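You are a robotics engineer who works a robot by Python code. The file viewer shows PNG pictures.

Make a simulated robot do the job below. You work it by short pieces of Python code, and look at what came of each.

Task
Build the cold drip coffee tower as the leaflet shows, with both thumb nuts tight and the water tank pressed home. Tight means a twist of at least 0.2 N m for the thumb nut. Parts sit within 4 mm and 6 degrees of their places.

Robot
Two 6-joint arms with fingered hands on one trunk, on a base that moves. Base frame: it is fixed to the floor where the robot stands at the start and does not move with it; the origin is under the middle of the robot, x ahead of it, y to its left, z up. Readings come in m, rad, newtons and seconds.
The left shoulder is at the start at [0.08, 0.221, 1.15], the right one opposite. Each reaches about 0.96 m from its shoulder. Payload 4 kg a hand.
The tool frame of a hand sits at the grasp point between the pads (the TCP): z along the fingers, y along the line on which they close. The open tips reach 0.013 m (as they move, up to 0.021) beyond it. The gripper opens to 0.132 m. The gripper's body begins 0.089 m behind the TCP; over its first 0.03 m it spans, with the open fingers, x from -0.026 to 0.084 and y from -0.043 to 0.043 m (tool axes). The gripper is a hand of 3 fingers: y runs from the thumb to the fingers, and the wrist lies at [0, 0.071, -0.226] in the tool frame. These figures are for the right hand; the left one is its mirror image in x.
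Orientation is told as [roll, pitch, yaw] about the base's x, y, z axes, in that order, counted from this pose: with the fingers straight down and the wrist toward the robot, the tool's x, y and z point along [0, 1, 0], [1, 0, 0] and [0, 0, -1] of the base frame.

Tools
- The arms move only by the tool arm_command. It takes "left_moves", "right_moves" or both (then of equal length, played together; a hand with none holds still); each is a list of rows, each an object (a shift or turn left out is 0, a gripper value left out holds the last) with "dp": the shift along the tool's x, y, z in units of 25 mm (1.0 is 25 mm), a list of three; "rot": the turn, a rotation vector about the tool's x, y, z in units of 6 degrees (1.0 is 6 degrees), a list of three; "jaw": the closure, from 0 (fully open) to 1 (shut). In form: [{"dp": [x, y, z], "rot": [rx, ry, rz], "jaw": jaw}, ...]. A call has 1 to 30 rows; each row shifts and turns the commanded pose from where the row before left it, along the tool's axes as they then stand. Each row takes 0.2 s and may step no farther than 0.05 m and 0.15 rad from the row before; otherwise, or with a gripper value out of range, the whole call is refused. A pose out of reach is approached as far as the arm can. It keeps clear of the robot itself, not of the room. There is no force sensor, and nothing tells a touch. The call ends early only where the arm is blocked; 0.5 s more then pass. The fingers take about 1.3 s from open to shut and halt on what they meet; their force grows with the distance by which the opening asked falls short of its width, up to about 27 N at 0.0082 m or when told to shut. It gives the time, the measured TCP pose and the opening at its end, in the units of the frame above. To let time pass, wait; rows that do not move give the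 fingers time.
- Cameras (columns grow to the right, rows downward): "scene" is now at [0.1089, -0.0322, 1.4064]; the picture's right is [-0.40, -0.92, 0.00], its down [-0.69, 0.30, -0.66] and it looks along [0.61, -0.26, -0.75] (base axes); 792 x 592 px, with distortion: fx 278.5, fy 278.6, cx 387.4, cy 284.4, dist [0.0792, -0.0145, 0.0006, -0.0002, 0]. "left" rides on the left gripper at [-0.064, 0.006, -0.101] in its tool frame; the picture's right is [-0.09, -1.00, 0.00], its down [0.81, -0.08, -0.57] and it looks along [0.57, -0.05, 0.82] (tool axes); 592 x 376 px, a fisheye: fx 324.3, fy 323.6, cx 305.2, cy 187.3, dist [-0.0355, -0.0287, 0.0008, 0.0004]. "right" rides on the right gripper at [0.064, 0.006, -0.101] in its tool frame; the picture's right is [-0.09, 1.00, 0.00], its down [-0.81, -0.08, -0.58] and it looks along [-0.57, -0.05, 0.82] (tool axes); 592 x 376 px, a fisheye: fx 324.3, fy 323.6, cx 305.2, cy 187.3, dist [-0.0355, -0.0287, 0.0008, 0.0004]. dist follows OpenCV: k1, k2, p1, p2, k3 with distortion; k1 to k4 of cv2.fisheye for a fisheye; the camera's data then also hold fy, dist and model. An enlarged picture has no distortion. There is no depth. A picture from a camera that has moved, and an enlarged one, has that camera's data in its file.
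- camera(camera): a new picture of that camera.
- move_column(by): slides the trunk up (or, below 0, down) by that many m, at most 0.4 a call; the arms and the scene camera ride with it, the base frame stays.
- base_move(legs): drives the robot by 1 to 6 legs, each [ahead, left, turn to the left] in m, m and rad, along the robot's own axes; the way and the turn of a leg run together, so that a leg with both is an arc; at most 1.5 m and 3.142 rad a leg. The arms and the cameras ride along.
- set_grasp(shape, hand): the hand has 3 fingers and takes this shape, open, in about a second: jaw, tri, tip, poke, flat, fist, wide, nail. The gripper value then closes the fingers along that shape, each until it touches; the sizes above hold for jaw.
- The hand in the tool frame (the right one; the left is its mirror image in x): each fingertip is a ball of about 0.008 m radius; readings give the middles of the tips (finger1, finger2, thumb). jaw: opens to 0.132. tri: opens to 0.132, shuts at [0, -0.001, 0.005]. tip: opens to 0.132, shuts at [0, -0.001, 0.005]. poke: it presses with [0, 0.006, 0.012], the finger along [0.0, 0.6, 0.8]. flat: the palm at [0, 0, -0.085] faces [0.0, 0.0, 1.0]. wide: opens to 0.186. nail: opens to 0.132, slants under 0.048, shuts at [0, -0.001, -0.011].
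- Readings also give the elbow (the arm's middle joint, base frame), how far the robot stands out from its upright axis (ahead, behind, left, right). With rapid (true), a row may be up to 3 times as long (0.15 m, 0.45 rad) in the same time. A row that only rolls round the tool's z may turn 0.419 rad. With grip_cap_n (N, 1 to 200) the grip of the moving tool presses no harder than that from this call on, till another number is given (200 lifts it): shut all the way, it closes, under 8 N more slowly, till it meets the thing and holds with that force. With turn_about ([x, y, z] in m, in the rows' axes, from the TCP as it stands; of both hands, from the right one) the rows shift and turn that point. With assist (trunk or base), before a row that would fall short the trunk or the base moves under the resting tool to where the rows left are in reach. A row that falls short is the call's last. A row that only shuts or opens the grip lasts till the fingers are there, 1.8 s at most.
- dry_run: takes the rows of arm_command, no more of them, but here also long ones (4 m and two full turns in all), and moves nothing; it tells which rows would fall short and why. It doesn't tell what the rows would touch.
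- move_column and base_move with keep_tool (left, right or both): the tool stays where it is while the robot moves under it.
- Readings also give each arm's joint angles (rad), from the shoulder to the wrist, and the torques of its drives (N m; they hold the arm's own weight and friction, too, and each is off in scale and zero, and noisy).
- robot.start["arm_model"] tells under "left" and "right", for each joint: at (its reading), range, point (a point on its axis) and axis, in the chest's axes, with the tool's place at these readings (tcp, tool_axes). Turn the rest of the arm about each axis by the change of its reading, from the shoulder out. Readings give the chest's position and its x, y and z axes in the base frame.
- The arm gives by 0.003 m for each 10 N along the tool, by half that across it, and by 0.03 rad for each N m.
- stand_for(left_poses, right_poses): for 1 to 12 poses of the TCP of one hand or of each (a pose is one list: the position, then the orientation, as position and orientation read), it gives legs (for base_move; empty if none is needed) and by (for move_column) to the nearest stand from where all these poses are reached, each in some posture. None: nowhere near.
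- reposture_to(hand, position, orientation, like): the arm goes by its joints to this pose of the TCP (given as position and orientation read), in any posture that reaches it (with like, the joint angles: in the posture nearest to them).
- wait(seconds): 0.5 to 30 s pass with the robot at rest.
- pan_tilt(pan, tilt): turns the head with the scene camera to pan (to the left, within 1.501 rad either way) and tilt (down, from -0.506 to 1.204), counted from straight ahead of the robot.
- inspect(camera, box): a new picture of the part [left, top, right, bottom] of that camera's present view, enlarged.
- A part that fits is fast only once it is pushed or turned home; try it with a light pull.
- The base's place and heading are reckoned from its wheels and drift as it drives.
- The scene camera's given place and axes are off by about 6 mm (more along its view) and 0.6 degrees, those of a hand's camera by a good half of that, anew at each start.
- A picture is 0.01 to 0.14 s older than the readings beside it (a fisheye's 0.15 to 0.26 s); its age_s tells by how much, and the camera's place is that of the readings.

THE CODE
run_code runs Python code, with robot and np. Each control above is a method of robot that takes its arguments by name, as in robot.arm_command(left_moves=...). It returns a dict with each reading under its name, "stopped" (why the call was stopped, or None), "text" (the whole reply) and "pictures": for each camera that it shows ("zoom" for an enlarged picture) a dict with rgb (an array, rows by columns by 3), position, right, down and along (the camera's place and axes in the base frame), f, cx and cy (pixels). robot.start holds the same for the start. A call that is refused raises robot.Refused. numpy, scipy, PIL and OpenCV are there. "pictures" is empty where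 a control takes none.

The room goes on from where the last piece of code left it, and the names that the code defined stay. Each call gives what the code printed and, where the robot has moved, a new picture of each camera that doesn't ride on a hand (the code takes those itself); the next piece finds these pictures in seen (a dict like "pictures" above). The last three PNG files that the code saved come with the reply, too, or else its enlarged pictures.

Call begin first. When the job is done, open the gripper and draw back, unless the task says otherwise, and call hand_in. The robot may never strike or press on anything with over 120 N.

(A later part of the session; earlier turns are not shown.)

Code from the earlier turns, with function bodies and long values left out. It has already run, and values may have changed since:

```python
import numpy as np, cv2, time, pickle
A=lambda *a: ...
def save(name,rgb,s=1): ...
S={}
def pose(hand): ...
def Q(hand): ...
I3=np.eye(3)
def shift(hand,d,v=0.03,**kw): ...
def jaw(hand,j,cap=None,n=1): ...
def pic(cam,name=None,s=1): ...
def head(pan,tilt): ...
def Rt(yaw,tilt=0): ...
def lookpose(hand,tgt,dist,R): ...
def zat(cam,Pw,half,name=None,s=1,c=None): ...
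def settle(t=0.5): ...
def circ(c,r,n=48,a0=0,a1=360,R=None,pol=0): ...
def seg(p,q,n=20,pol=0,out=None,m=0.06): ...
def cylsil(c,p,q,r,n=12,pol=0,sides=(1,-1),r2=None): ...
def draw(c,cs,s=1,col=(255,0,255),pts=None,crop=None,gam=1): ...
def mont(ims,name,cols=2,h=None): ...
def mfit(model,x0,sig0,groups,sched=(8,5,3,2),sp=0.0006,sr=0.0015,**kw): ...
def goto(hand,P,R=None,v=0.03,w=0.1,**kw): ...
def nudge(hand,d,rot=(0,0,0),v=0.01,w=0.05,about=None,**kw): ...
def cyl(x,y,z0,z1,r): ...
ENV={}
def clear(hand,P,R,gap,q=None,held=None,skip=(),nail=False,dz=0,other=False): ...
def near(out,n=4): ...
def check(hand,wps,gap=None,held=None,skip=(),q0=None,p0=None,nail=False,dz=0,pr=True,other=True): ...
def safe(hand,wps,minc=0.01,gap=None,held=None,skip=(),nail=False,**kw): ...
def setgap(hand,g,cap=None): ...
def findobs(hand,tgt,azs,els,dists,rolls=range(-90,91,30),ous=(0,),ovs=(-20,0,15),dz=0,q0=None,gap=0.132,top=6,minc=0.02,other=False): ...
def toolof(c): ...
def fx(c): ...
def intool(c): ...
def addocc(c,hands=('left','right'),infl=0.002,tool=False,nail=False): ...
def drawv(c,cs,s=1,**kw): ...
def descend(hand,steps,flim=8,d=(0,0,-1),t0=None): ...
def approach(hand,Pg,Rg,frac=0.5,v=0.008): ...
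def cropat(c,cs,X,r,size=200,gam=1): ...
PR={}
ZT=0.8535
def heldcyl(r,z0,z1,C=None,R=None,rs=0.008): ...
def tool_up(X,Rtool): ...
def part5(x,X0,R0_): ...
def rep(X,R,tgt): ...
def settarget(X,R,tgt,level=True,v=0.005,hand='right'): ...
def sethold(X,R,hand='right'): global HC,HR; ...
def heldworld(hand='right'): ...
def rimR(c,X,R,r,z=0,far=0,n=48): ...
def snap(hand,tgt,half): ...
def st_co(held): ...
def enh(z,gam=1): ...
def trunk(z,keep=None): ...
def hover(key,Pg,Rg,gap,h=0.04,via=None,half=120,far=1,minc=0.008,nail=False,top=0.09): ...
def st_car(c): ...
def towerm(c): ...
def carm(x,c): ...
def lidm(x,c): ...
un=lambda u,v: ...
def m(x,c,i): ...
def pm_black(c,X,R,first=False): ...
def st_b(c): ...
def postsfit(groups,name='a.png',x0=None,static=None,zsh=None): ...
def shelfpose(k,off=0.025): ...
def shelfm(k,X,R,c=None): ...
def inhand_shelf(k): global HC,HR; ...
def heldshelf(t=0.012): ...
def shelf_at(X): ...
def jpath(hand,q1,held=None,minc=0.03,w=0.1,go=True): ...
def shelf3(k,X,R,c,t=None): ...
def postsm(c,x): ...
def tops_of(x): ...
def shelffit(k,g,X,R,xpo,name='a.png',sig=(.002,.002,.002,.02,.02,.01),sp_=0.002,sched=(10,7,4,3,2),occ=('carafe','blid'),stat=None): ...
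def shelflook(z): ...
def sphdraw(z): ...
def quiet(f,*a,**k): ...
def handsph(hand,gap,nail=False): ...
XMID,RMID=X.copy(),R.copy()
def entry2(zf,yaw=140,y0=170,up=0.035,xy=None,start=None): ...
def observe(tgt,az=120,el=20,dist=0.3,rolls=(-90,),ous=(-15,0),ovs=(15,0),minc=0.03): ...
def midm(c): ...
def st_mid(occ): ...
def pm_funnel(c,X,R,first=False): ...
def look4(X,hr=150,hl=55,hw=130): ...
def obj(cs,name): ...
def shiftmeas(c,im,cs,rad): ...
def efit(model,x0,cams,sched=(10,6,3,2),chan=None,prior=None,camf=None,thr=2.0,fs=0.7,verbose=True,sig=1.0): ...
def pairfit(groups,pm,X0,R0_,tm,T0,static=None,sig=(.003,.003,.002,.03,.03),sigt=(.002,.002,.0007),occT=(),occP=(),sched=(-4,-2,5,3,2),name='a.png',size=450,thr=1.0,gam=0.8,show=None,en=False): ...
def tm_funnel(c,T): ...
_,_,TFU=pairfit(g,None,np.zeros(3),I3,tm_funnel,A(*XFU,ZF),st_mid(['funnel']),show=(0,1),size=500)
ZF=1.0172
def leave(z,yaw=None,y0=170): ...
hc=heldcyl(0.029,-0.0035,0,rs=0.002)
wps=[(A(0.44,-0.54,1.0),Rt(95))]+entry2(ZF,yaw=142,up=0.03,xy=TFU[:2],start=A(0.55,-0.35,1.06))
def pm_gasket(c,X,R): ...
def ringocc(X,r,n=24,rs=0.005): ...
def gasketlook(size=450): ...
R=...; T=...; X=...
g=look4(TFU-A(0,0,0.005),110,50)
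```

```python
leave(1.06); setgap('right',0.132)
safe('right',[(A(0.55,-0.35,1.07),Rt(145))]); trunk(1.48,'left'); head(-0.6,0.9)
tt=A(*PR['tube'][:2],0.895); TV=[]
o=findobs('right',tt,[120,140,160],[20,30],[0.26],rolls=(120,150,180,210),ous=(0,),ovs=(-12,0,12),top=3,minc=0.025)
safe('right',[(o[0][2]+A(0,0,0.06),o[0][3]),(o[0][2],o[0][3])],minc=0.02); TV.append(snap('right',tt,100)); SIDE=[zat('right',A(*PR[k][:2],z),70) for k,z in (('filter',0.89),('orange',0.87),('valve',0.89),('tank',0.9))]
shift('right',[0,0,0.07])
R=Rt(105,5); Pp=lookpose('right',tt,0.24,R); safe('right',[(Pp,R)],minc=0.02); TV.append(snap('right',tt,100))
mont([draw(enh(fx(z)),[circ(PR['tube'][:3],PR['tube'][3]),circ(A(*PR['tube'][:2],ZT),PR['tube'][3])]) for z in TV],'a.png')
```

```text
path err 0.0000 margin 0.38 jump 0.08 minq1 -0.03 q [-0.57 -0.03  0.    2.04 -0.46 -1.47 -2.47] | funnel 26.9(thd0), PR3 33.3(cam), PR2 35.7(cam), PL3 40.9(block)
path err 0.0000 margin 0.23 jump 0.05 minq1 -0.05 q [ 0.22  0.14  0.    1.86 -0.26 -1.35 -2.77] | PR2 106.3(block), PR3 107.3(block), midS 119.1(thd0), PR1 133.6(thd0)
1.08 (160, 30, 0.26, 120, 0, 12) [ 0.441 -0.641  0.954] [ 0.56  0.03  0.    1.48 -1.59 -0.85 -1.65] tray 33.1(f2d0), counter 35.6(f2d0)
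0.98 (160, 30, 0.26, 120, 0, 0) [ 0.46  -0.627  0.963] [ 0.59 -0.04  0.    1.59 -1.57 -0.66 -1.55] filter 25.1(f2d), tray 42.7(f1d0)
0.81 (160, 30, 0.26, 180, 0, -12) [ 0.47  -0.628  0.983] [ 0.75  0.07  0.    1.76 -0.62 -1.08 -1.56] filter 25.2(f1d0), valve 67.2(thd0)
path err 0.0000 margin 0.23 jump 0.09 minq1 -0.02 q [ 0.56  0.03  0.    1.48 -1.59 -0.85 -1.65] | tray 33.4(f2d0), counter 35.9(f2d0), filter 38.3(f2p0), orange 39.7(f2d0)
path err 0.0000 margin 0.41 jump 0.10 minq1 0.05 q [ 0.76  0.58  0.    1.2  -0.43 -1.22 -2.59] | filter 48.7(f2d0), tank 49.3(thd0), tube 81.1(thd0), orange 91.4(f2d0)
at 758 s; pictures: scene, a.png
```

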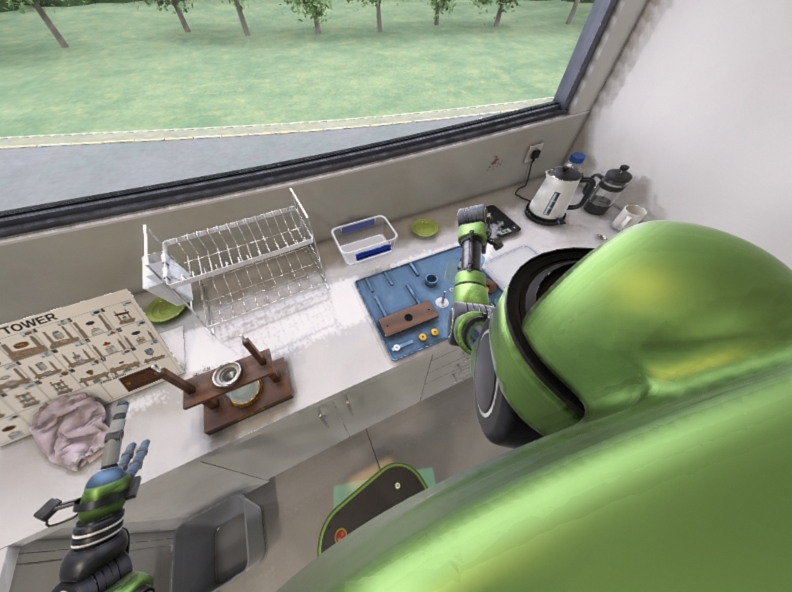

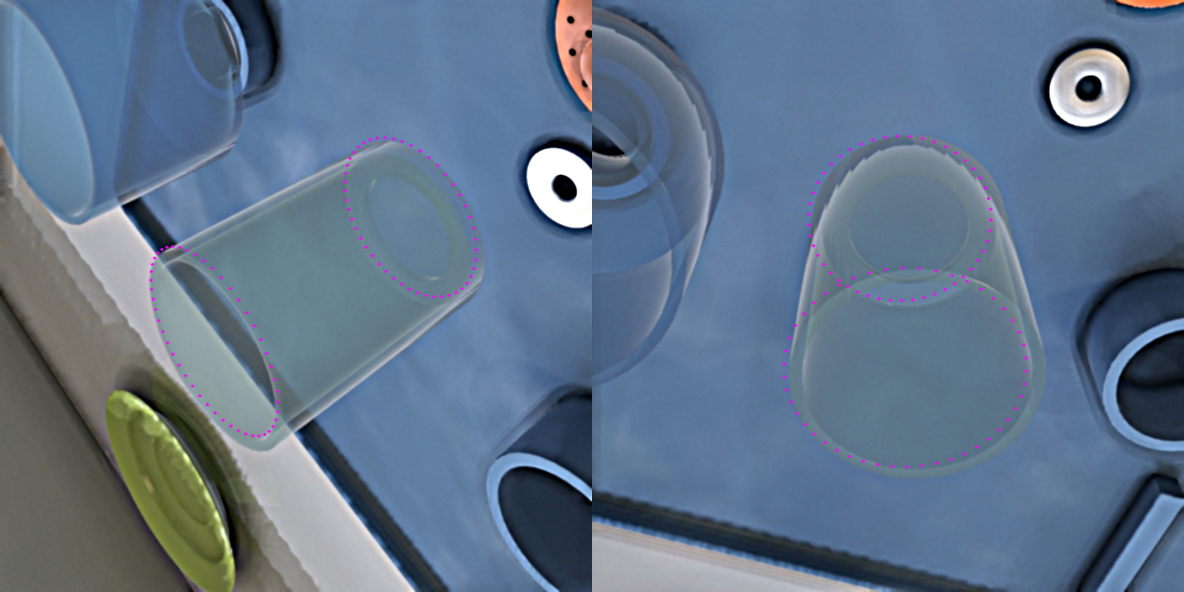

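```python
def tubem(c,X,R,ro=0.0287,ri=0.026,h=0.078):
    "X: centre of the top rim"
    return [rimR(c,X,R,ro,0,far=1),rimR(c,X,R,ri,0,far=-1),rimR(c,X,R,ro,-h,far=-1)]+cylsil(c,X-R[:,2]*(h-0.003),X-R[:,2]*0.003,ro,20)
m=lambda x,c,i: obj(tubem(c,x[:3],I3,x[3],x[4],x[2]-ZT),'p')
x,cf,dv=mfit(m,A(0.5695,-0.6808,0.9317,0.0287,0.026),[.003,.003,.002,.001,.001],[[z] for z in TV],(-3,5,3,2),thr=0.7,sp=0.0004,sr=0.0005); print(x,dv[:,:3]*1000); XT=x.copy()
ims=[drawv(enh(c),m(x,c,0)) for c in cf]; mont(ims,'a.png',2,450)
ims=[]
for z,k,zc,hw in zip(SIDE,('filter','orange','valve','tank'),(0.89,0.865,0.89,0.9),(0.055,0.035,0.04,0.06)):
    X=A(*PR[k][:2],0); ims.append(cropat(fx(z),[seg(X+A(0,0,0.86),X+A(0,0,0.94),9,m=0)],X+A(0,0,zc),hw,440))
mont(ims[:2]+ims[3:],'b.png',3)
```

```text
fit: inliers ['88/103 0.41', '96/104 0.23']
[ 0.57   -0.6805  0.9323  0.029   0.026 ] [[-0.2583  0.4084 -0.2031]
 [ 0.2489 -0.4135 -0.1708]]
at 758 s; pictures: a.png, b.png
```

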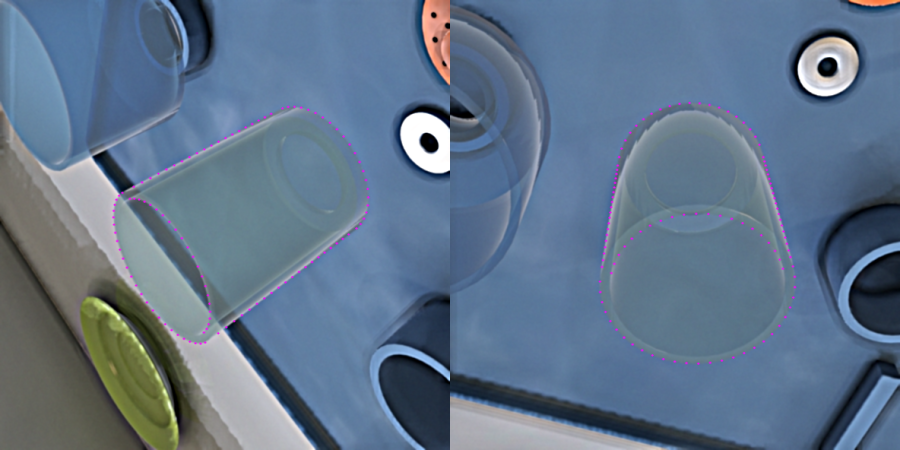

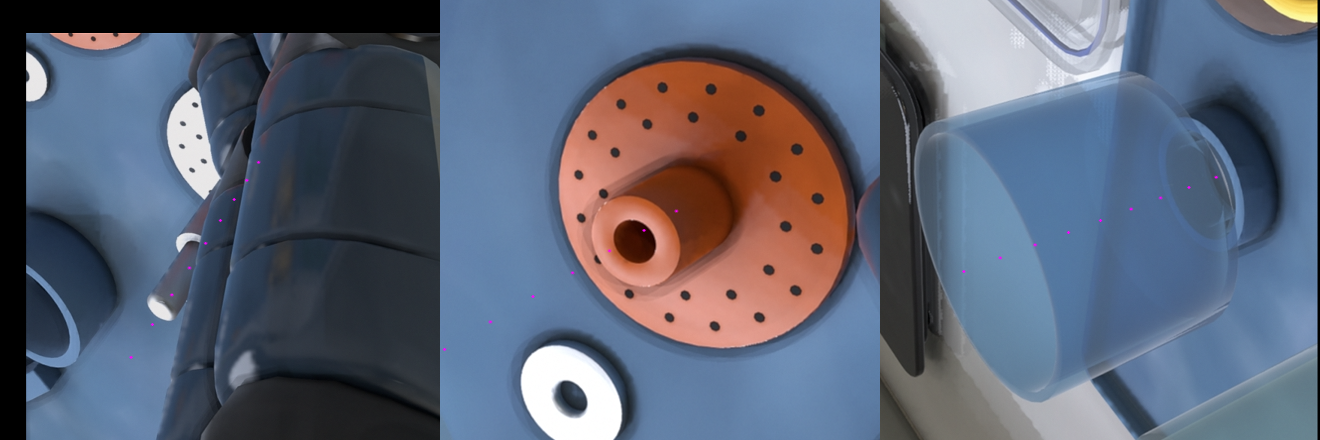

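```python
PR['tube']=A(XT[0],XT[1],XT[2],XT[3]); ENV['tube']=cyl(XT[0],XT[1],ZT,XT[2],0.029); TH=XT[2]-ZT
Pg=A(XT[0],XT[1],XT[2]-0.009+0.005); Rg=Rt(112); setgap('right',0.066)
print(near(clear('right',Pg,Rg,0.066)))
safe('right',[(Pg+A(0,0,0.07),Rg),(Pg+A(0,0,0.035),Rg)],minc=0.01); settle()
c=approach('right',Pg,Rg)
jaw('right',1,cap=4); jaw('right',1,cap=14); settle(); print(S['right_finger_gap'],S['right_fingertips'])
pg,Rg2=toolof(pic('right'))
nudge('right',[0,0,0.012],v=0.004); nudge('right',[0,0,0.10],v=0.012); settle(); ENV.pop('tube')
HC,HR=Rg2.T@(XT[:3]-pg),Rg2.T.copy()
ct=addocc(intool(zat('right',pose('right')[0]-A(0,0,0.02),160)),tool=True)
y=efit(lambda y,c,i:obj(tubem(c,*part5(y,HC,HR),0.029,0.026,TH),'p'),np.zeros(5),[ct],(-2,5,3,2),prior=[.0015,.0015,.0008,.02,.02],thr=0.7); HC,HR=part5(y,HC,HR); print(HC,HR[:,2])
save('a.png',drawv(enh(ct),tubem(ct,HC,HR,0.029,0.026,TH),0.8))
```

```text
tube 4.0(thd0), tank 14.4(thm0), fstand 37.0(f2d0), tray 61.8(f1d0)
path err 0.0000 margin 0.40 jump 0.05 minq1 0.60 q [ 0.71  0.66  0.    0.96 -0.36 -1.01 -2.56] | tube 20.3(thd0), tank 27.8(thd0), fstand 69.2(f2d0), filter 84.1(f1m0)
left to go [ 1.2  0.6 -0.6] [ 0.22 -0.1   0.25]
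0.0503 [[0.0121, 0.0344, 0.0051], [-0.0121, 0.033, 0.0057], [0.0002, -0.0326, 0.0039]]
fit: inliers ['86/91 0.13']
[-0.0007  0.0015 -0.0043] [ 0.0086  0.0034 -1.    ]
at 772 s; pictures: scene, a.png
```

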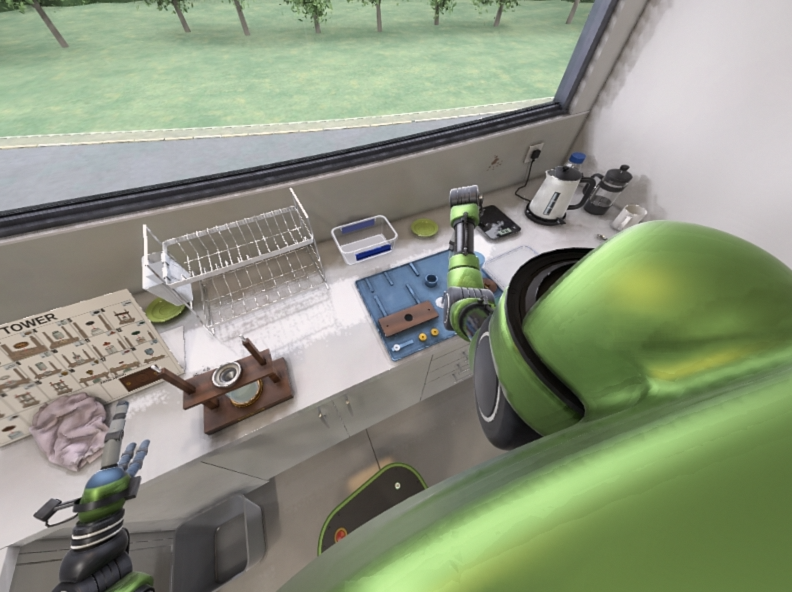

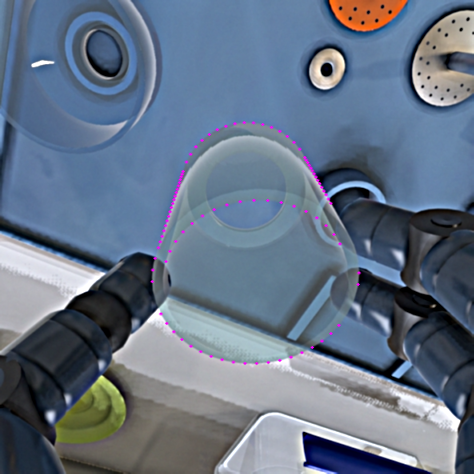

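```python
import time, inspect as _I
print(TFU,ZF,XMID,pose('right')[0],Q('right'),S['chest position'])
hc=heldcyl(0.029,-TH,0)
for yaw in (140,146):
    wps=entry2(1.087,yaw=yaw,up=0.022,xy=TFU[:2],start=A(0.58,-0.38,1.11))
    s=check('right',wps,held=hc)
    s=check('right',wps+[tool_up(A(TFU[0],TFU[1],1.087),Rt(yaw))],held=hc,skip=('funnel',))
print(ENV['funnel'])
```

```text
[0.5631 0.1435 1.0172] 1.0172 [0.5627 0.1437 1.0015] [ 0.5703 -0.6788  1.0397] [ 0.71   0.667  0.     1.182 -0.326 -1.222 -2.644] [0.00461, -0.0037, 1.4818]
path err 0.0000 margin 0.13 jump 0.08 minq1 0.15 q [-0.76  0.69  0.    1.32 -0.73 -1.85 -1.95] | funnel 13.0(held), midS 28.6(held), PL2 42.1(f2m), PR3 44.6(thp0)
path err 0.0000 margin 0.13 jump 0.08 minq1 0.15 q [-0.76  0.67  0.    1.29 -0.72 -1.81 -1.91] | midS 6.6(held), blid 31.0(held), PR3 35.5(cam), carafeN 37.2(held)
path err 0.0000 margin 0.13 jump 0.08 minq1 0.15 q [-0.76  0.68  0.    1.35 -0.7  -1.8  -2.03] | funnel 13.0(held), midS 28.6(held), PR3 44.6(thp0), PR2 45.3(thm)
path err 0.0000 margin 0.13 jump 0.08 minq1 0.15 q [-0.76  0.65  0.    1.32 -0.69 -1.76 -2.  ] | midS 6.6(held), PR3 29.9(cam), blid 31.0(held), carafeN 37.2(held)
('cyl', array([0.5631, 0.1435, 1.0086]), 0.0326, 0.008600000000000052)
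at 772 s; pictures: none, as the robot has not moved
```

```python
wps=entry2(1.087,yaw=142,up=0.022,xy=TFU[:2],start=A(0.58,-0.38,1.11))
safe('right',wps[:2],held=hc,minc=0.012,v=0.03)
safe('right',wps[2:],held=hc,minc=0.008,v=0.015); settle()
print('gap',S['right_finger_gap'])
def pm_tube(c,X,R): return tubem(c,X,R,0.029,0.026,TH)
X,R=heldworld()
mid=X-A(0,0,0.06)
g=[[addocc(zat('right',mid,150))],[addocc(zat('left',mid,75)),addocc(zat('left',mid,130))]]
Xf,Rf,Tf=pairfit(g,pm_tube,X,R,tm_funnel,TFU,static=st_mid(['funnel']),sig=(.002,.002,.002,.02,.02),sigt=(.001,.001,.0005),sched=(6,4,3,2),size=520)
rep(Xf,Rf,Tf+A(0,0,TH)); rep(X,R,Tf+A(0,0,TH)); print('bottom'); rep(Xf-Rf[:,2]*TH,Rf,Tf)
```

```text
path err 0.0000 margin 0.13 jump 0.07 minq1 0.15 q [-0.57  0.16  0.    2.23 -0.48 -1.82 -2.64] | tank 63.0(held), filter 75.0(held), fstand 86.5(held), midS 87.1(held)
path err 0.0000 margin 0.15 jump 0.08 minq1 0.17 q [-0.76  0.68  0.    1.35 -0.72 -1.84 -1.98] | funnel 13.0(held), midS 28.6(held), PL2 43.7(f2m), PR3 45.1(thp0)
gap 0.0501
fit: inliers ['222/301 0.43', '207/287 0.65', '377/454 0.44']
cams [[-0.6, -0.5, 0.6], [-0.1, -0.1, 0.5]] target u,v -0.24 0.41 z 1.0175
off u,v,z mm [-0.51 -2.17 13.88] lean toward u,v deg [0.64 0.49]
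off u,v,z mm [ 0.95 -1.34 13.07] lean toward u,v deg [0.08 0.02]
bottom
off u,v,z mm [-1.4  -2.85 13.88] lean toward u,v deg [0.64 0.49]
at 784 s; pictures: scene, a.png
```

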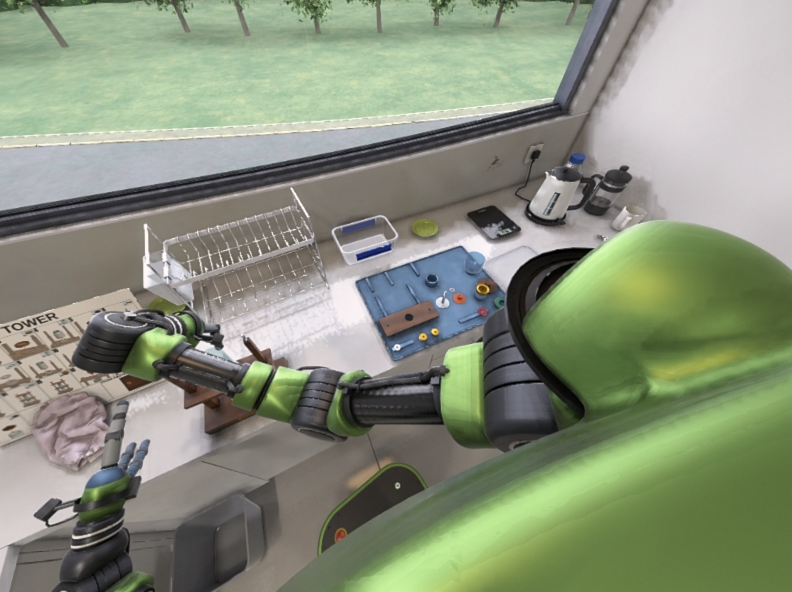

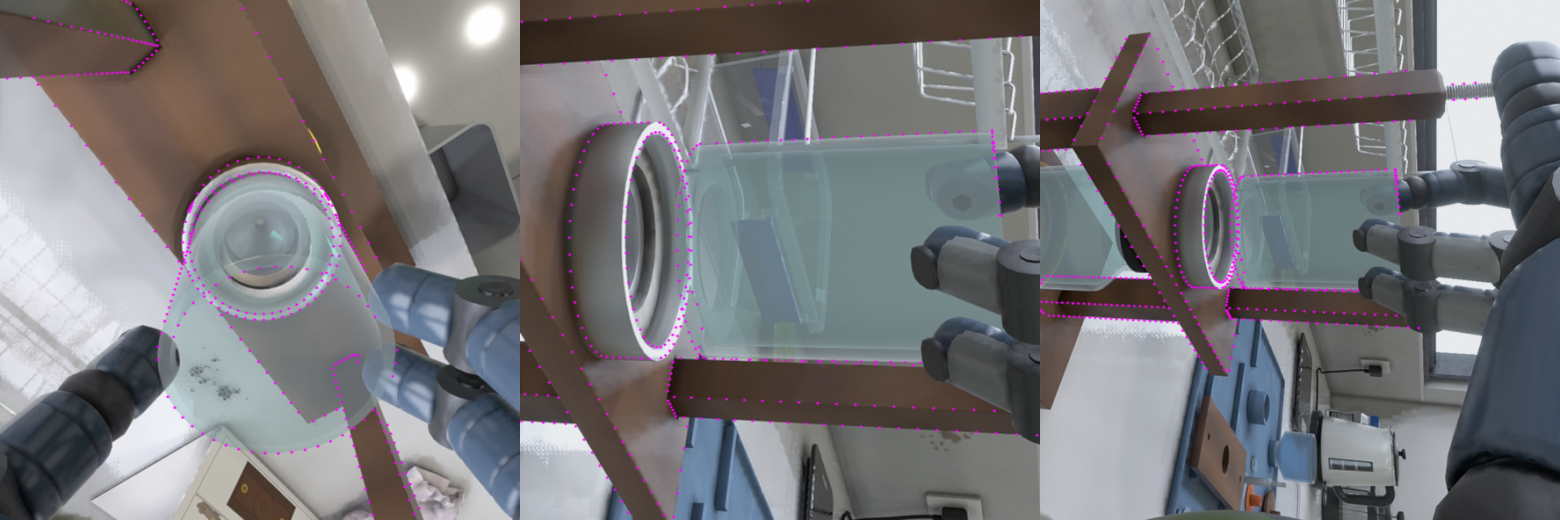

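```python
Xb=X-R[:,2]*TH
zl=fx(zat('left',Xb,55)); zr=fx(zat('right',Xb,90))
mont([np.rot90(np.asarray(enh(zl)['rgb'])),np.rot90(drawv(zl,pm_tube(zl,X,R)+tm_funnel(zl,TFU)))],'a.png',2,750)
mont([np.asarray(enh(zr)['rgb']),drawv(zr,pm_tube(zr,X,R)+tm_funnel(zr,TFU))],'b.png',2,750)
```

```text
at 784 s; pictures: a.png, b.png
```

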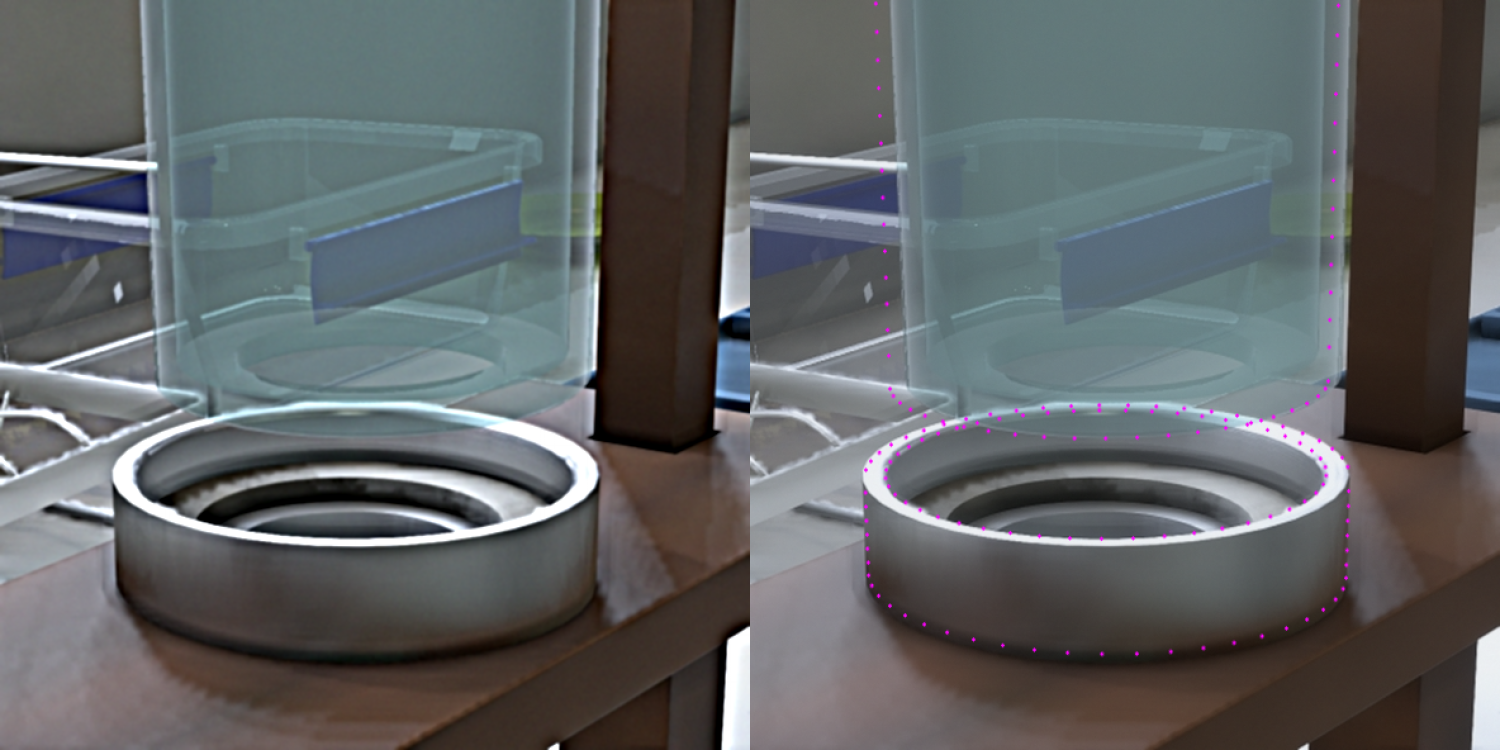

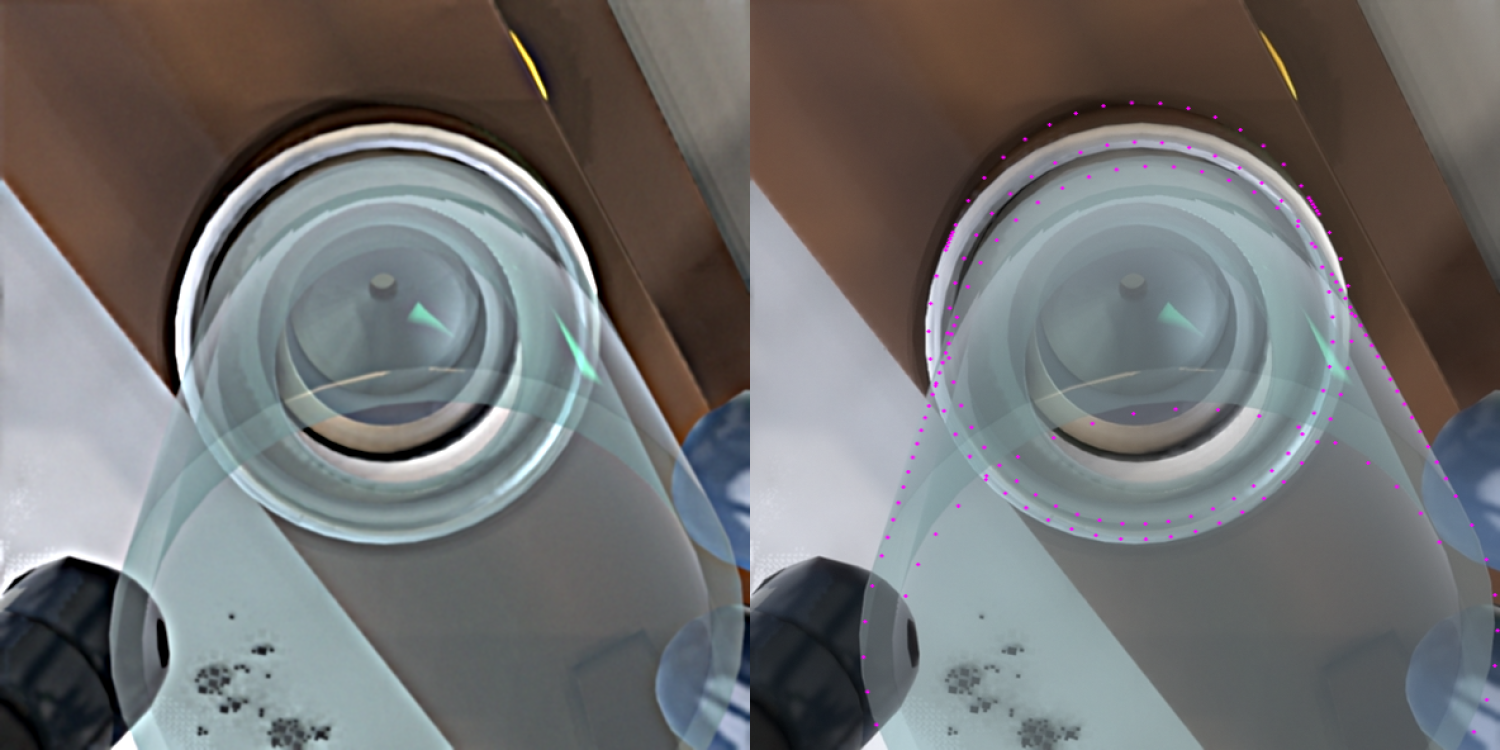

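```python
g2=[g[0]+[addocc(zr)],g[1]+[addocc(zl)]]
Xf2,Rf2,Tf=pairfit(g2,pm_tube,Xf,Rf,tm_funnel,TFU,static=st_mid(['funnel']),sig=(.002,.002,.002,.02,.02),sigt=(.001,.001,.0005),sched=(5,4,3,2),size=750,show=(1,4))
rep(Xf2,Rf2,Tf+A(0,0,TH)); print('bottom'); rep(Xf2-Rf2[:,2]*TH,Rf2,Tf)
```

```text
fit: inliers ['223/309 0.47', '120/174 0.66', '207/288 0.61', '375/455 0.45', '137/203 0.66']
cams [[-0.6, -0.5, 0.6], [-0.1, -0.1, 0.6]] target u,v -0.30 0.43 z 1.0177
off u,v,z mm [-0.46 -2.14 13.69] lean toward u,v deg [0.66 0.6 ]
bottom
off u,v,z mm [-1.38 -2.96 13.7 ] lean toward u,v deg [0.66 0.6 ]
at 784 s; pictures: a.png
```

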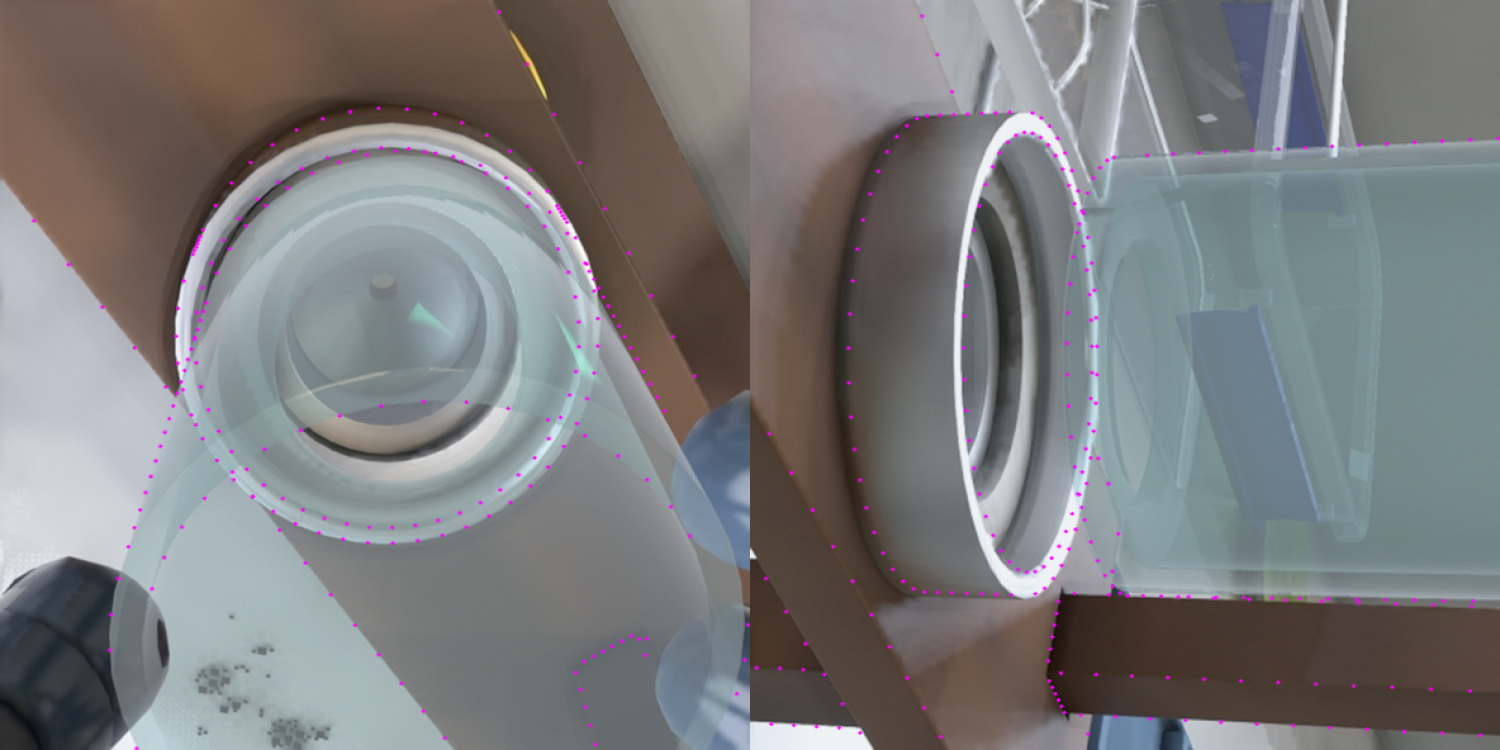

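```python
sethold(Xf2,Rf2)
settarget(Xf2,Rf2,Tf+A(0,0,TH+0.004),v=0.004)
def pm_tube(c,X,R): return tubem(c,X,R,0.0288,0.026,TH)
def tubelook(show=(1,4)):
    X,R=heldworld(); Xb=X-R[:,2]*TH; mid=X-A(0,0,0.06)
    g=[[addocc(zat('right',mid,150)),addocc(zat('right',Xb,90))],[addocc(zat('left',mid,75)),addocc(zat('left',mid,130)),addocc(zat('left',Xb,55))]]
    Xf,Rf,Tf=pairfit(g,pm_tube,X,R,tm_funnel,TFU,static=st_mid(['funnel']),sig=(.001,.001,.001,.01,.01),sigt=(.001,.001,.0005),sched=(6,4,3,2),size=750,show=show)
    rep(Xf,Rf,Tf+A(0,0,TH)); print('bottom'); rep(Xf-Rf[:,2]*TH,Rf,Tf); return Xf,Rf,Tf
Xf,Rf,Tf=tubelook()
```

```text
fit: inliers ['232/299 0.48', '131/194 0.59', '223/308 0.58', '393/464 0.46', '125/224 0.86']
cams [[0.2, -0.9, 0.4], [-0.0, -0.3, 0.6]] target u,v -0.38 0.41 z 1.0176
off u,v,z mm [-0.85 -0.08  3.52] lean toward u,v deg [ 0.48 -0.35]
bottom
off u,v,z mm [-1.51  0.41  3.53] lean toward u,v deg [ 0.48 -0.35]
at 785 s; pictures: scene, a.png
```

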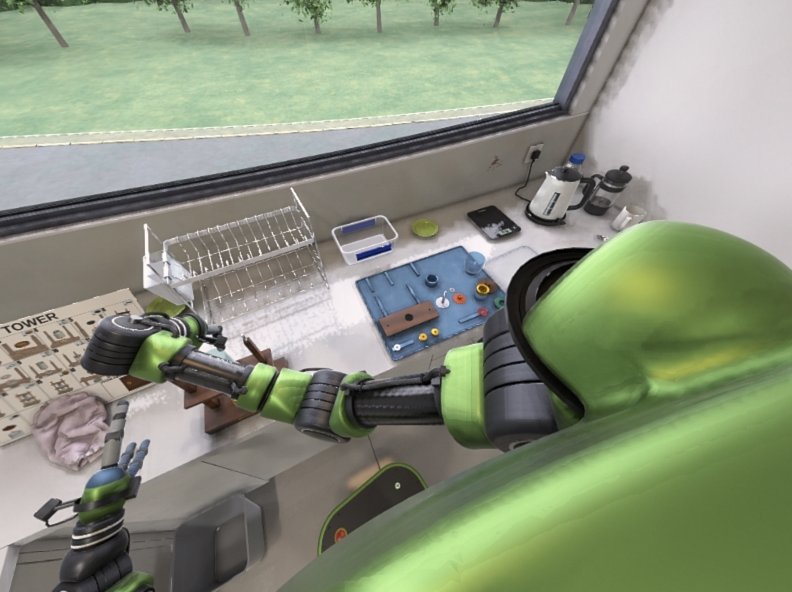

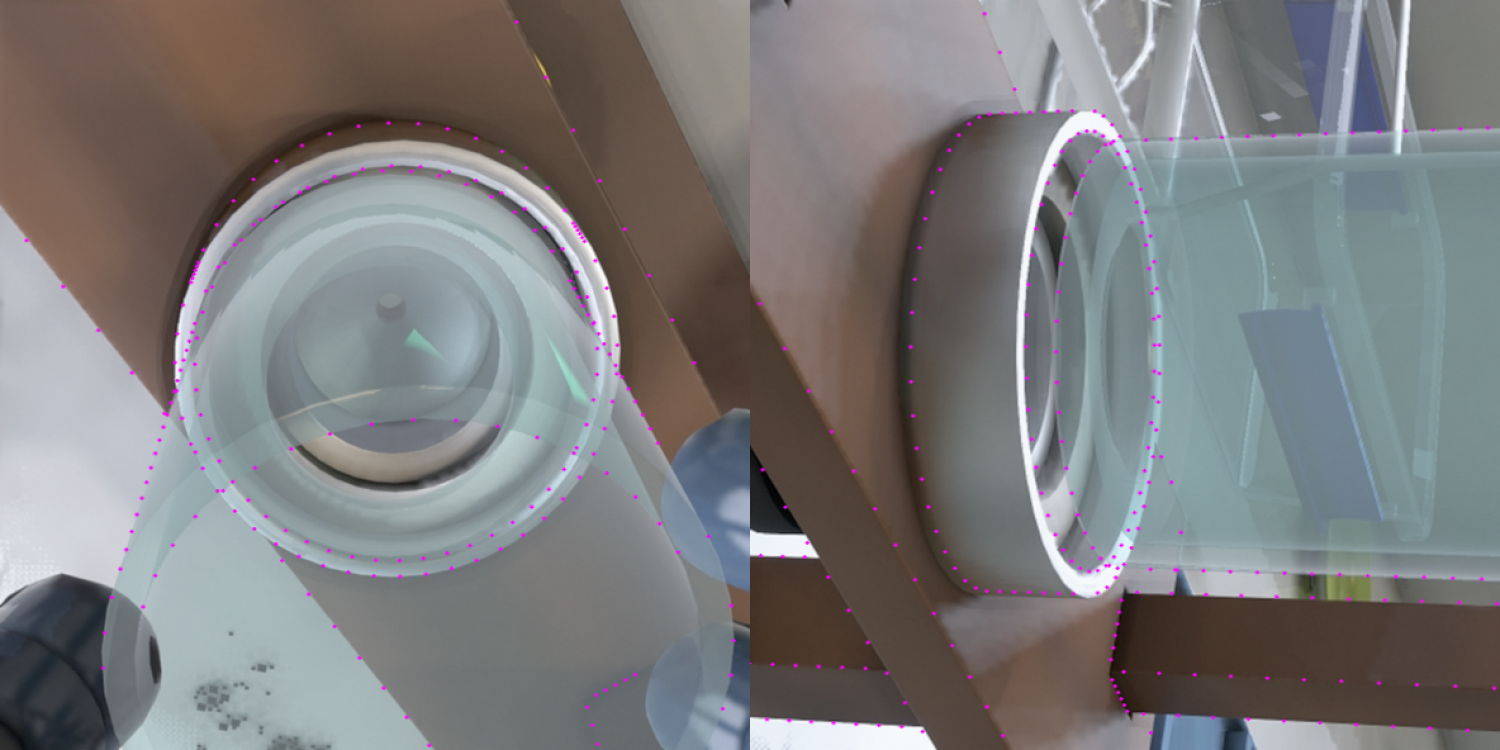

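```python
Xb=Xf-Rf[:,2]*TH
rv=np.cross(Rf[:,2],[0,0,1])*0.6
nudge('right',Tf+A(0,0,0.0012)-Xb,rv,v=0.003,w=0.03,about=Xb); settle()
Xf,Rf,Tf=tubelook()
```

```text
fit: inliers ['230/292 0.42', '127/179 0.54', '227/318 0.63', '383/447 0.40', '138/218 0.73']
cams [[-0.6, -0.8, 0.7], [0.2, -0.4, 0.6]] target u,v -0.14 0.17 z 1.0178
off u,v,z mm [-0.15 -0.19  1.1 ] lean toward u,v deg [-0.38  0.09]
bottom
off u,v,z mm [ 0.37 -0.31  1.1 ] lean toward u,v deg [-0.38  0.09]
at 786 s; pictures: scene, a.png
```

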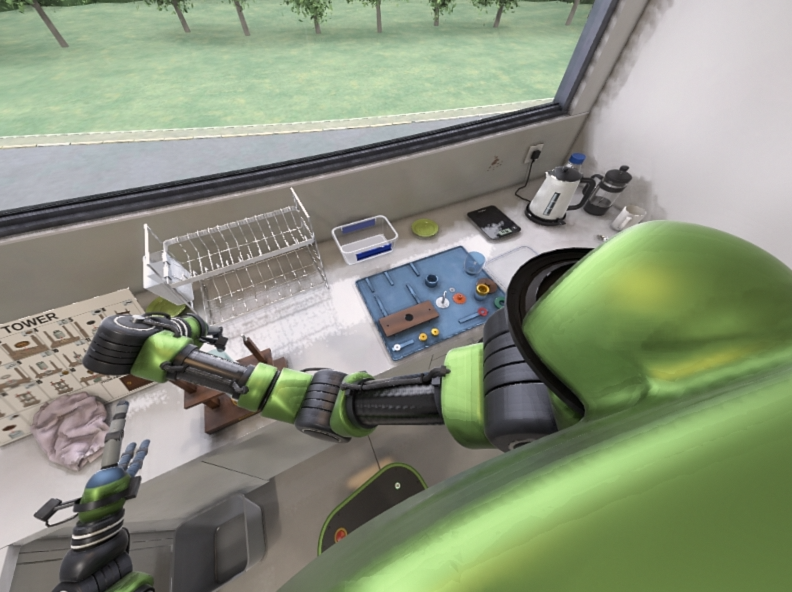

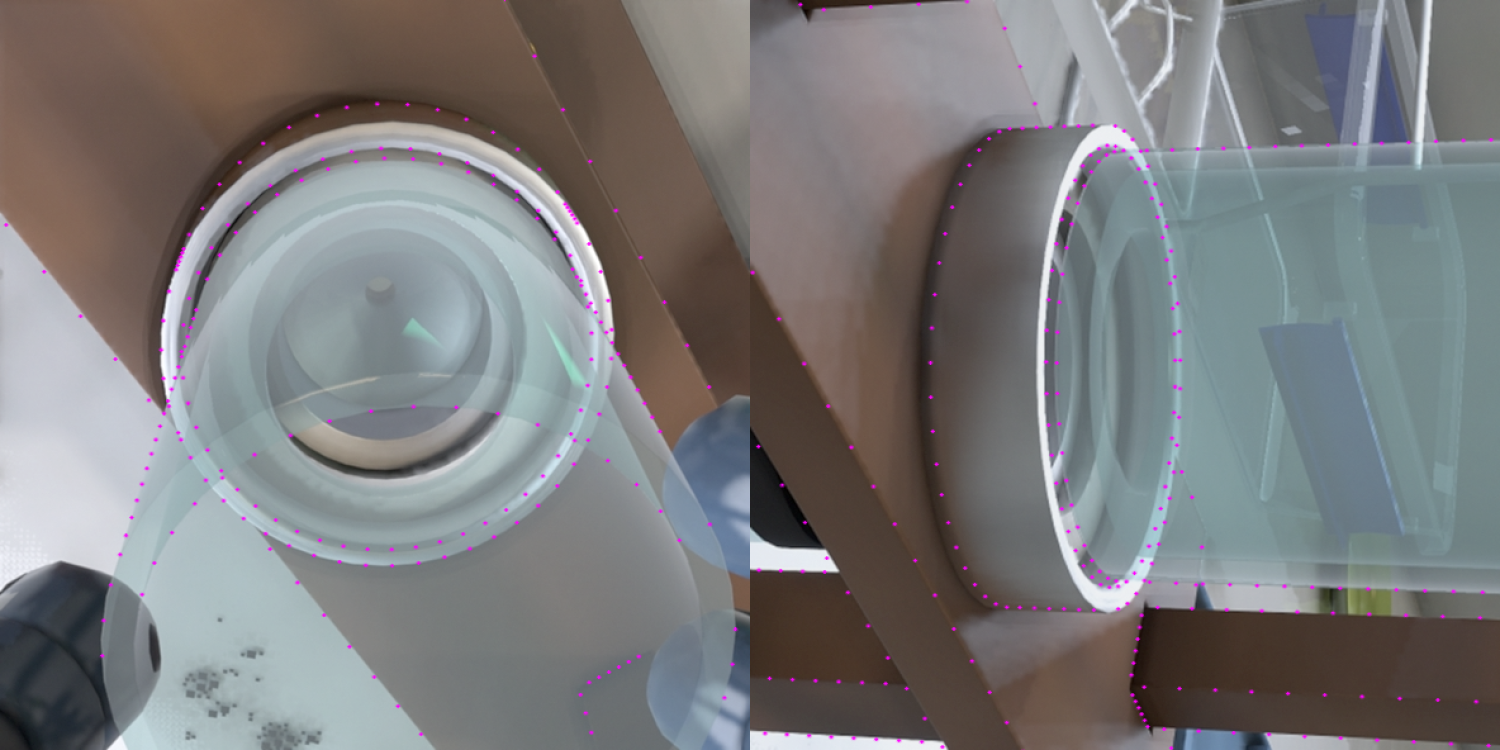

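```python
sethold(Xf,Rf)
nudge('right',[0,0,-0.001],v=0.002); settle()
tot,F=descend('right',[0.002,0.002,0.002,0.002,0.0015,0.001,0.001],flim=4)
Xf,Rf,Tf=tubelook(show=(1,2))
```

```text
cmd 2.0 moved [-0.3  1.4 -2.5] F [ 0.2 -0.3 -0.5] gap 0.0501
cmd 4.0 moved [-0.7  0.8 -3.3] F [ 0.1  0.4 -0.3] gap 0.0501
cmd 6.0 moved [-0.9  0.8 -6.2] F [ 0.1  0.4 -0.4] gap 0.0501
cmd 8.0 moved [-0.1  0.3 -6. ] F [ 0.2  0.4 -0.6] gap 0.0501
cmd 9.5 moved [-1.3  0.  -7.5] F [-0.4  0.4  3.3] gap 0.0501
cmd 10.5 moved [ 0.4  1.6 -7.3] F [-0.1 -0.7  4.5] gap 0.0502
fit: inliers ['216/276 0.47', '126/182 0.51', '221/315 0.59', '395/466 0.42', '130/201 0.74']
cams [[-1.0, -1.0, 0.4], [0.2, -0.8, 0.5]] target u,v -0.07 0.10 z 1.0177
off u,v,z mm [ 0.5   0.12 -7.12] lean toward u,v deg [0.07 0.35]
bottom
off u,v,z mm [ 0.41 -0.36 -7.12] lean toward u,v deg [0.07 0.35]
at 794 s; pictures: scene, a.png
```

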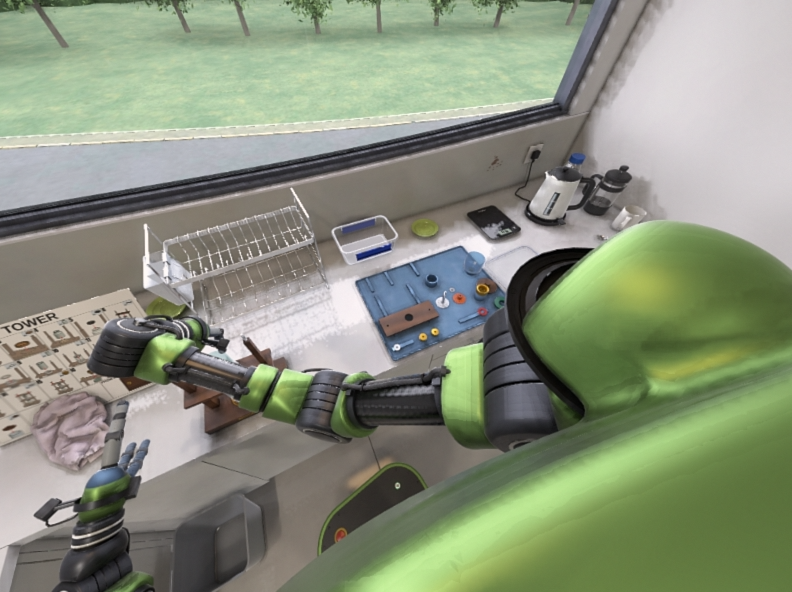

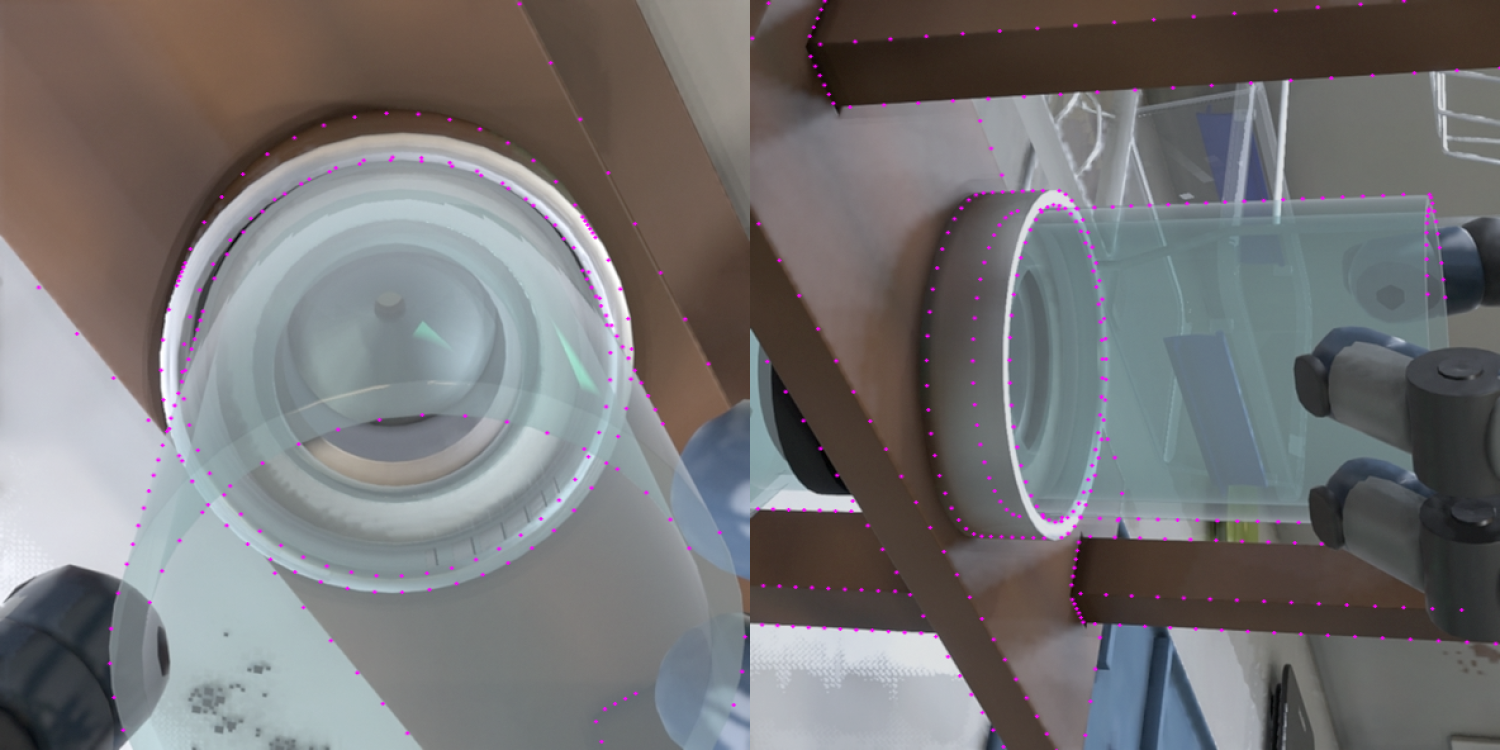

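```python
XT0=Xf.copy()
nudge('right',[0,0,0.0005],v=0.002)
setgap('right',0.062); setgap('right',0.08); settle()
nudge('right',[0,0,0.035],v=0.008); settle()
def tubestill(X,show=(0,2),size=750):
    Xb=X-A(0,0,TH); mid=X-A(0,0,0.045)
    g=[[addocc(zat('right',mid,150)),addocc(zat('right',Xb,90))],[addocc(zat('left',mid,75)),addocc(zat('left',mid,130)),addocc(zat('left',Xb,55))]]
    pm=lambda c,X,R:[rimR(c,X,R,0.0288,0,far=1),rimR(c,X,R,0.026,0,far=-1)]+cylsil(c,X-R[:,2]*(TH-0.012),X-R[:,2]*0.003,0.0288,20)
    Xf,Rf,Tf=pairfit(g,pm,X,I3,tm_funnel,TFU,static=st_mid(['funnel']),sig=(.001,.001,.002,.015,.015),sigt=(.001,.001,.0005),sched=(6,4,3,2),size=size,show=show)
    rep(Xf,Rf,Tf+A(0,0,TH)); print(Xf); return Xf,Rf,Tf
XT,RT,Tf=tubestill(XT0)
```

```text
fit: inliers ['274/342 0.42', '147/203 0.53', '242/323 0.57', '421/493 0.42', '134/204 0.69']
cams [[-1.3, -0.1, 0.4], [0.3, -0.4, 0.6]] target u,v -0.23 0.30 z 1.0177
off u,v,z mm [ 0.55 -0.11 -7.  ] lean toward u,v deg [0.1  0.23]
[0.5633 0.1438 1.0895]
at 798 s; pictures: scene, a.png
```

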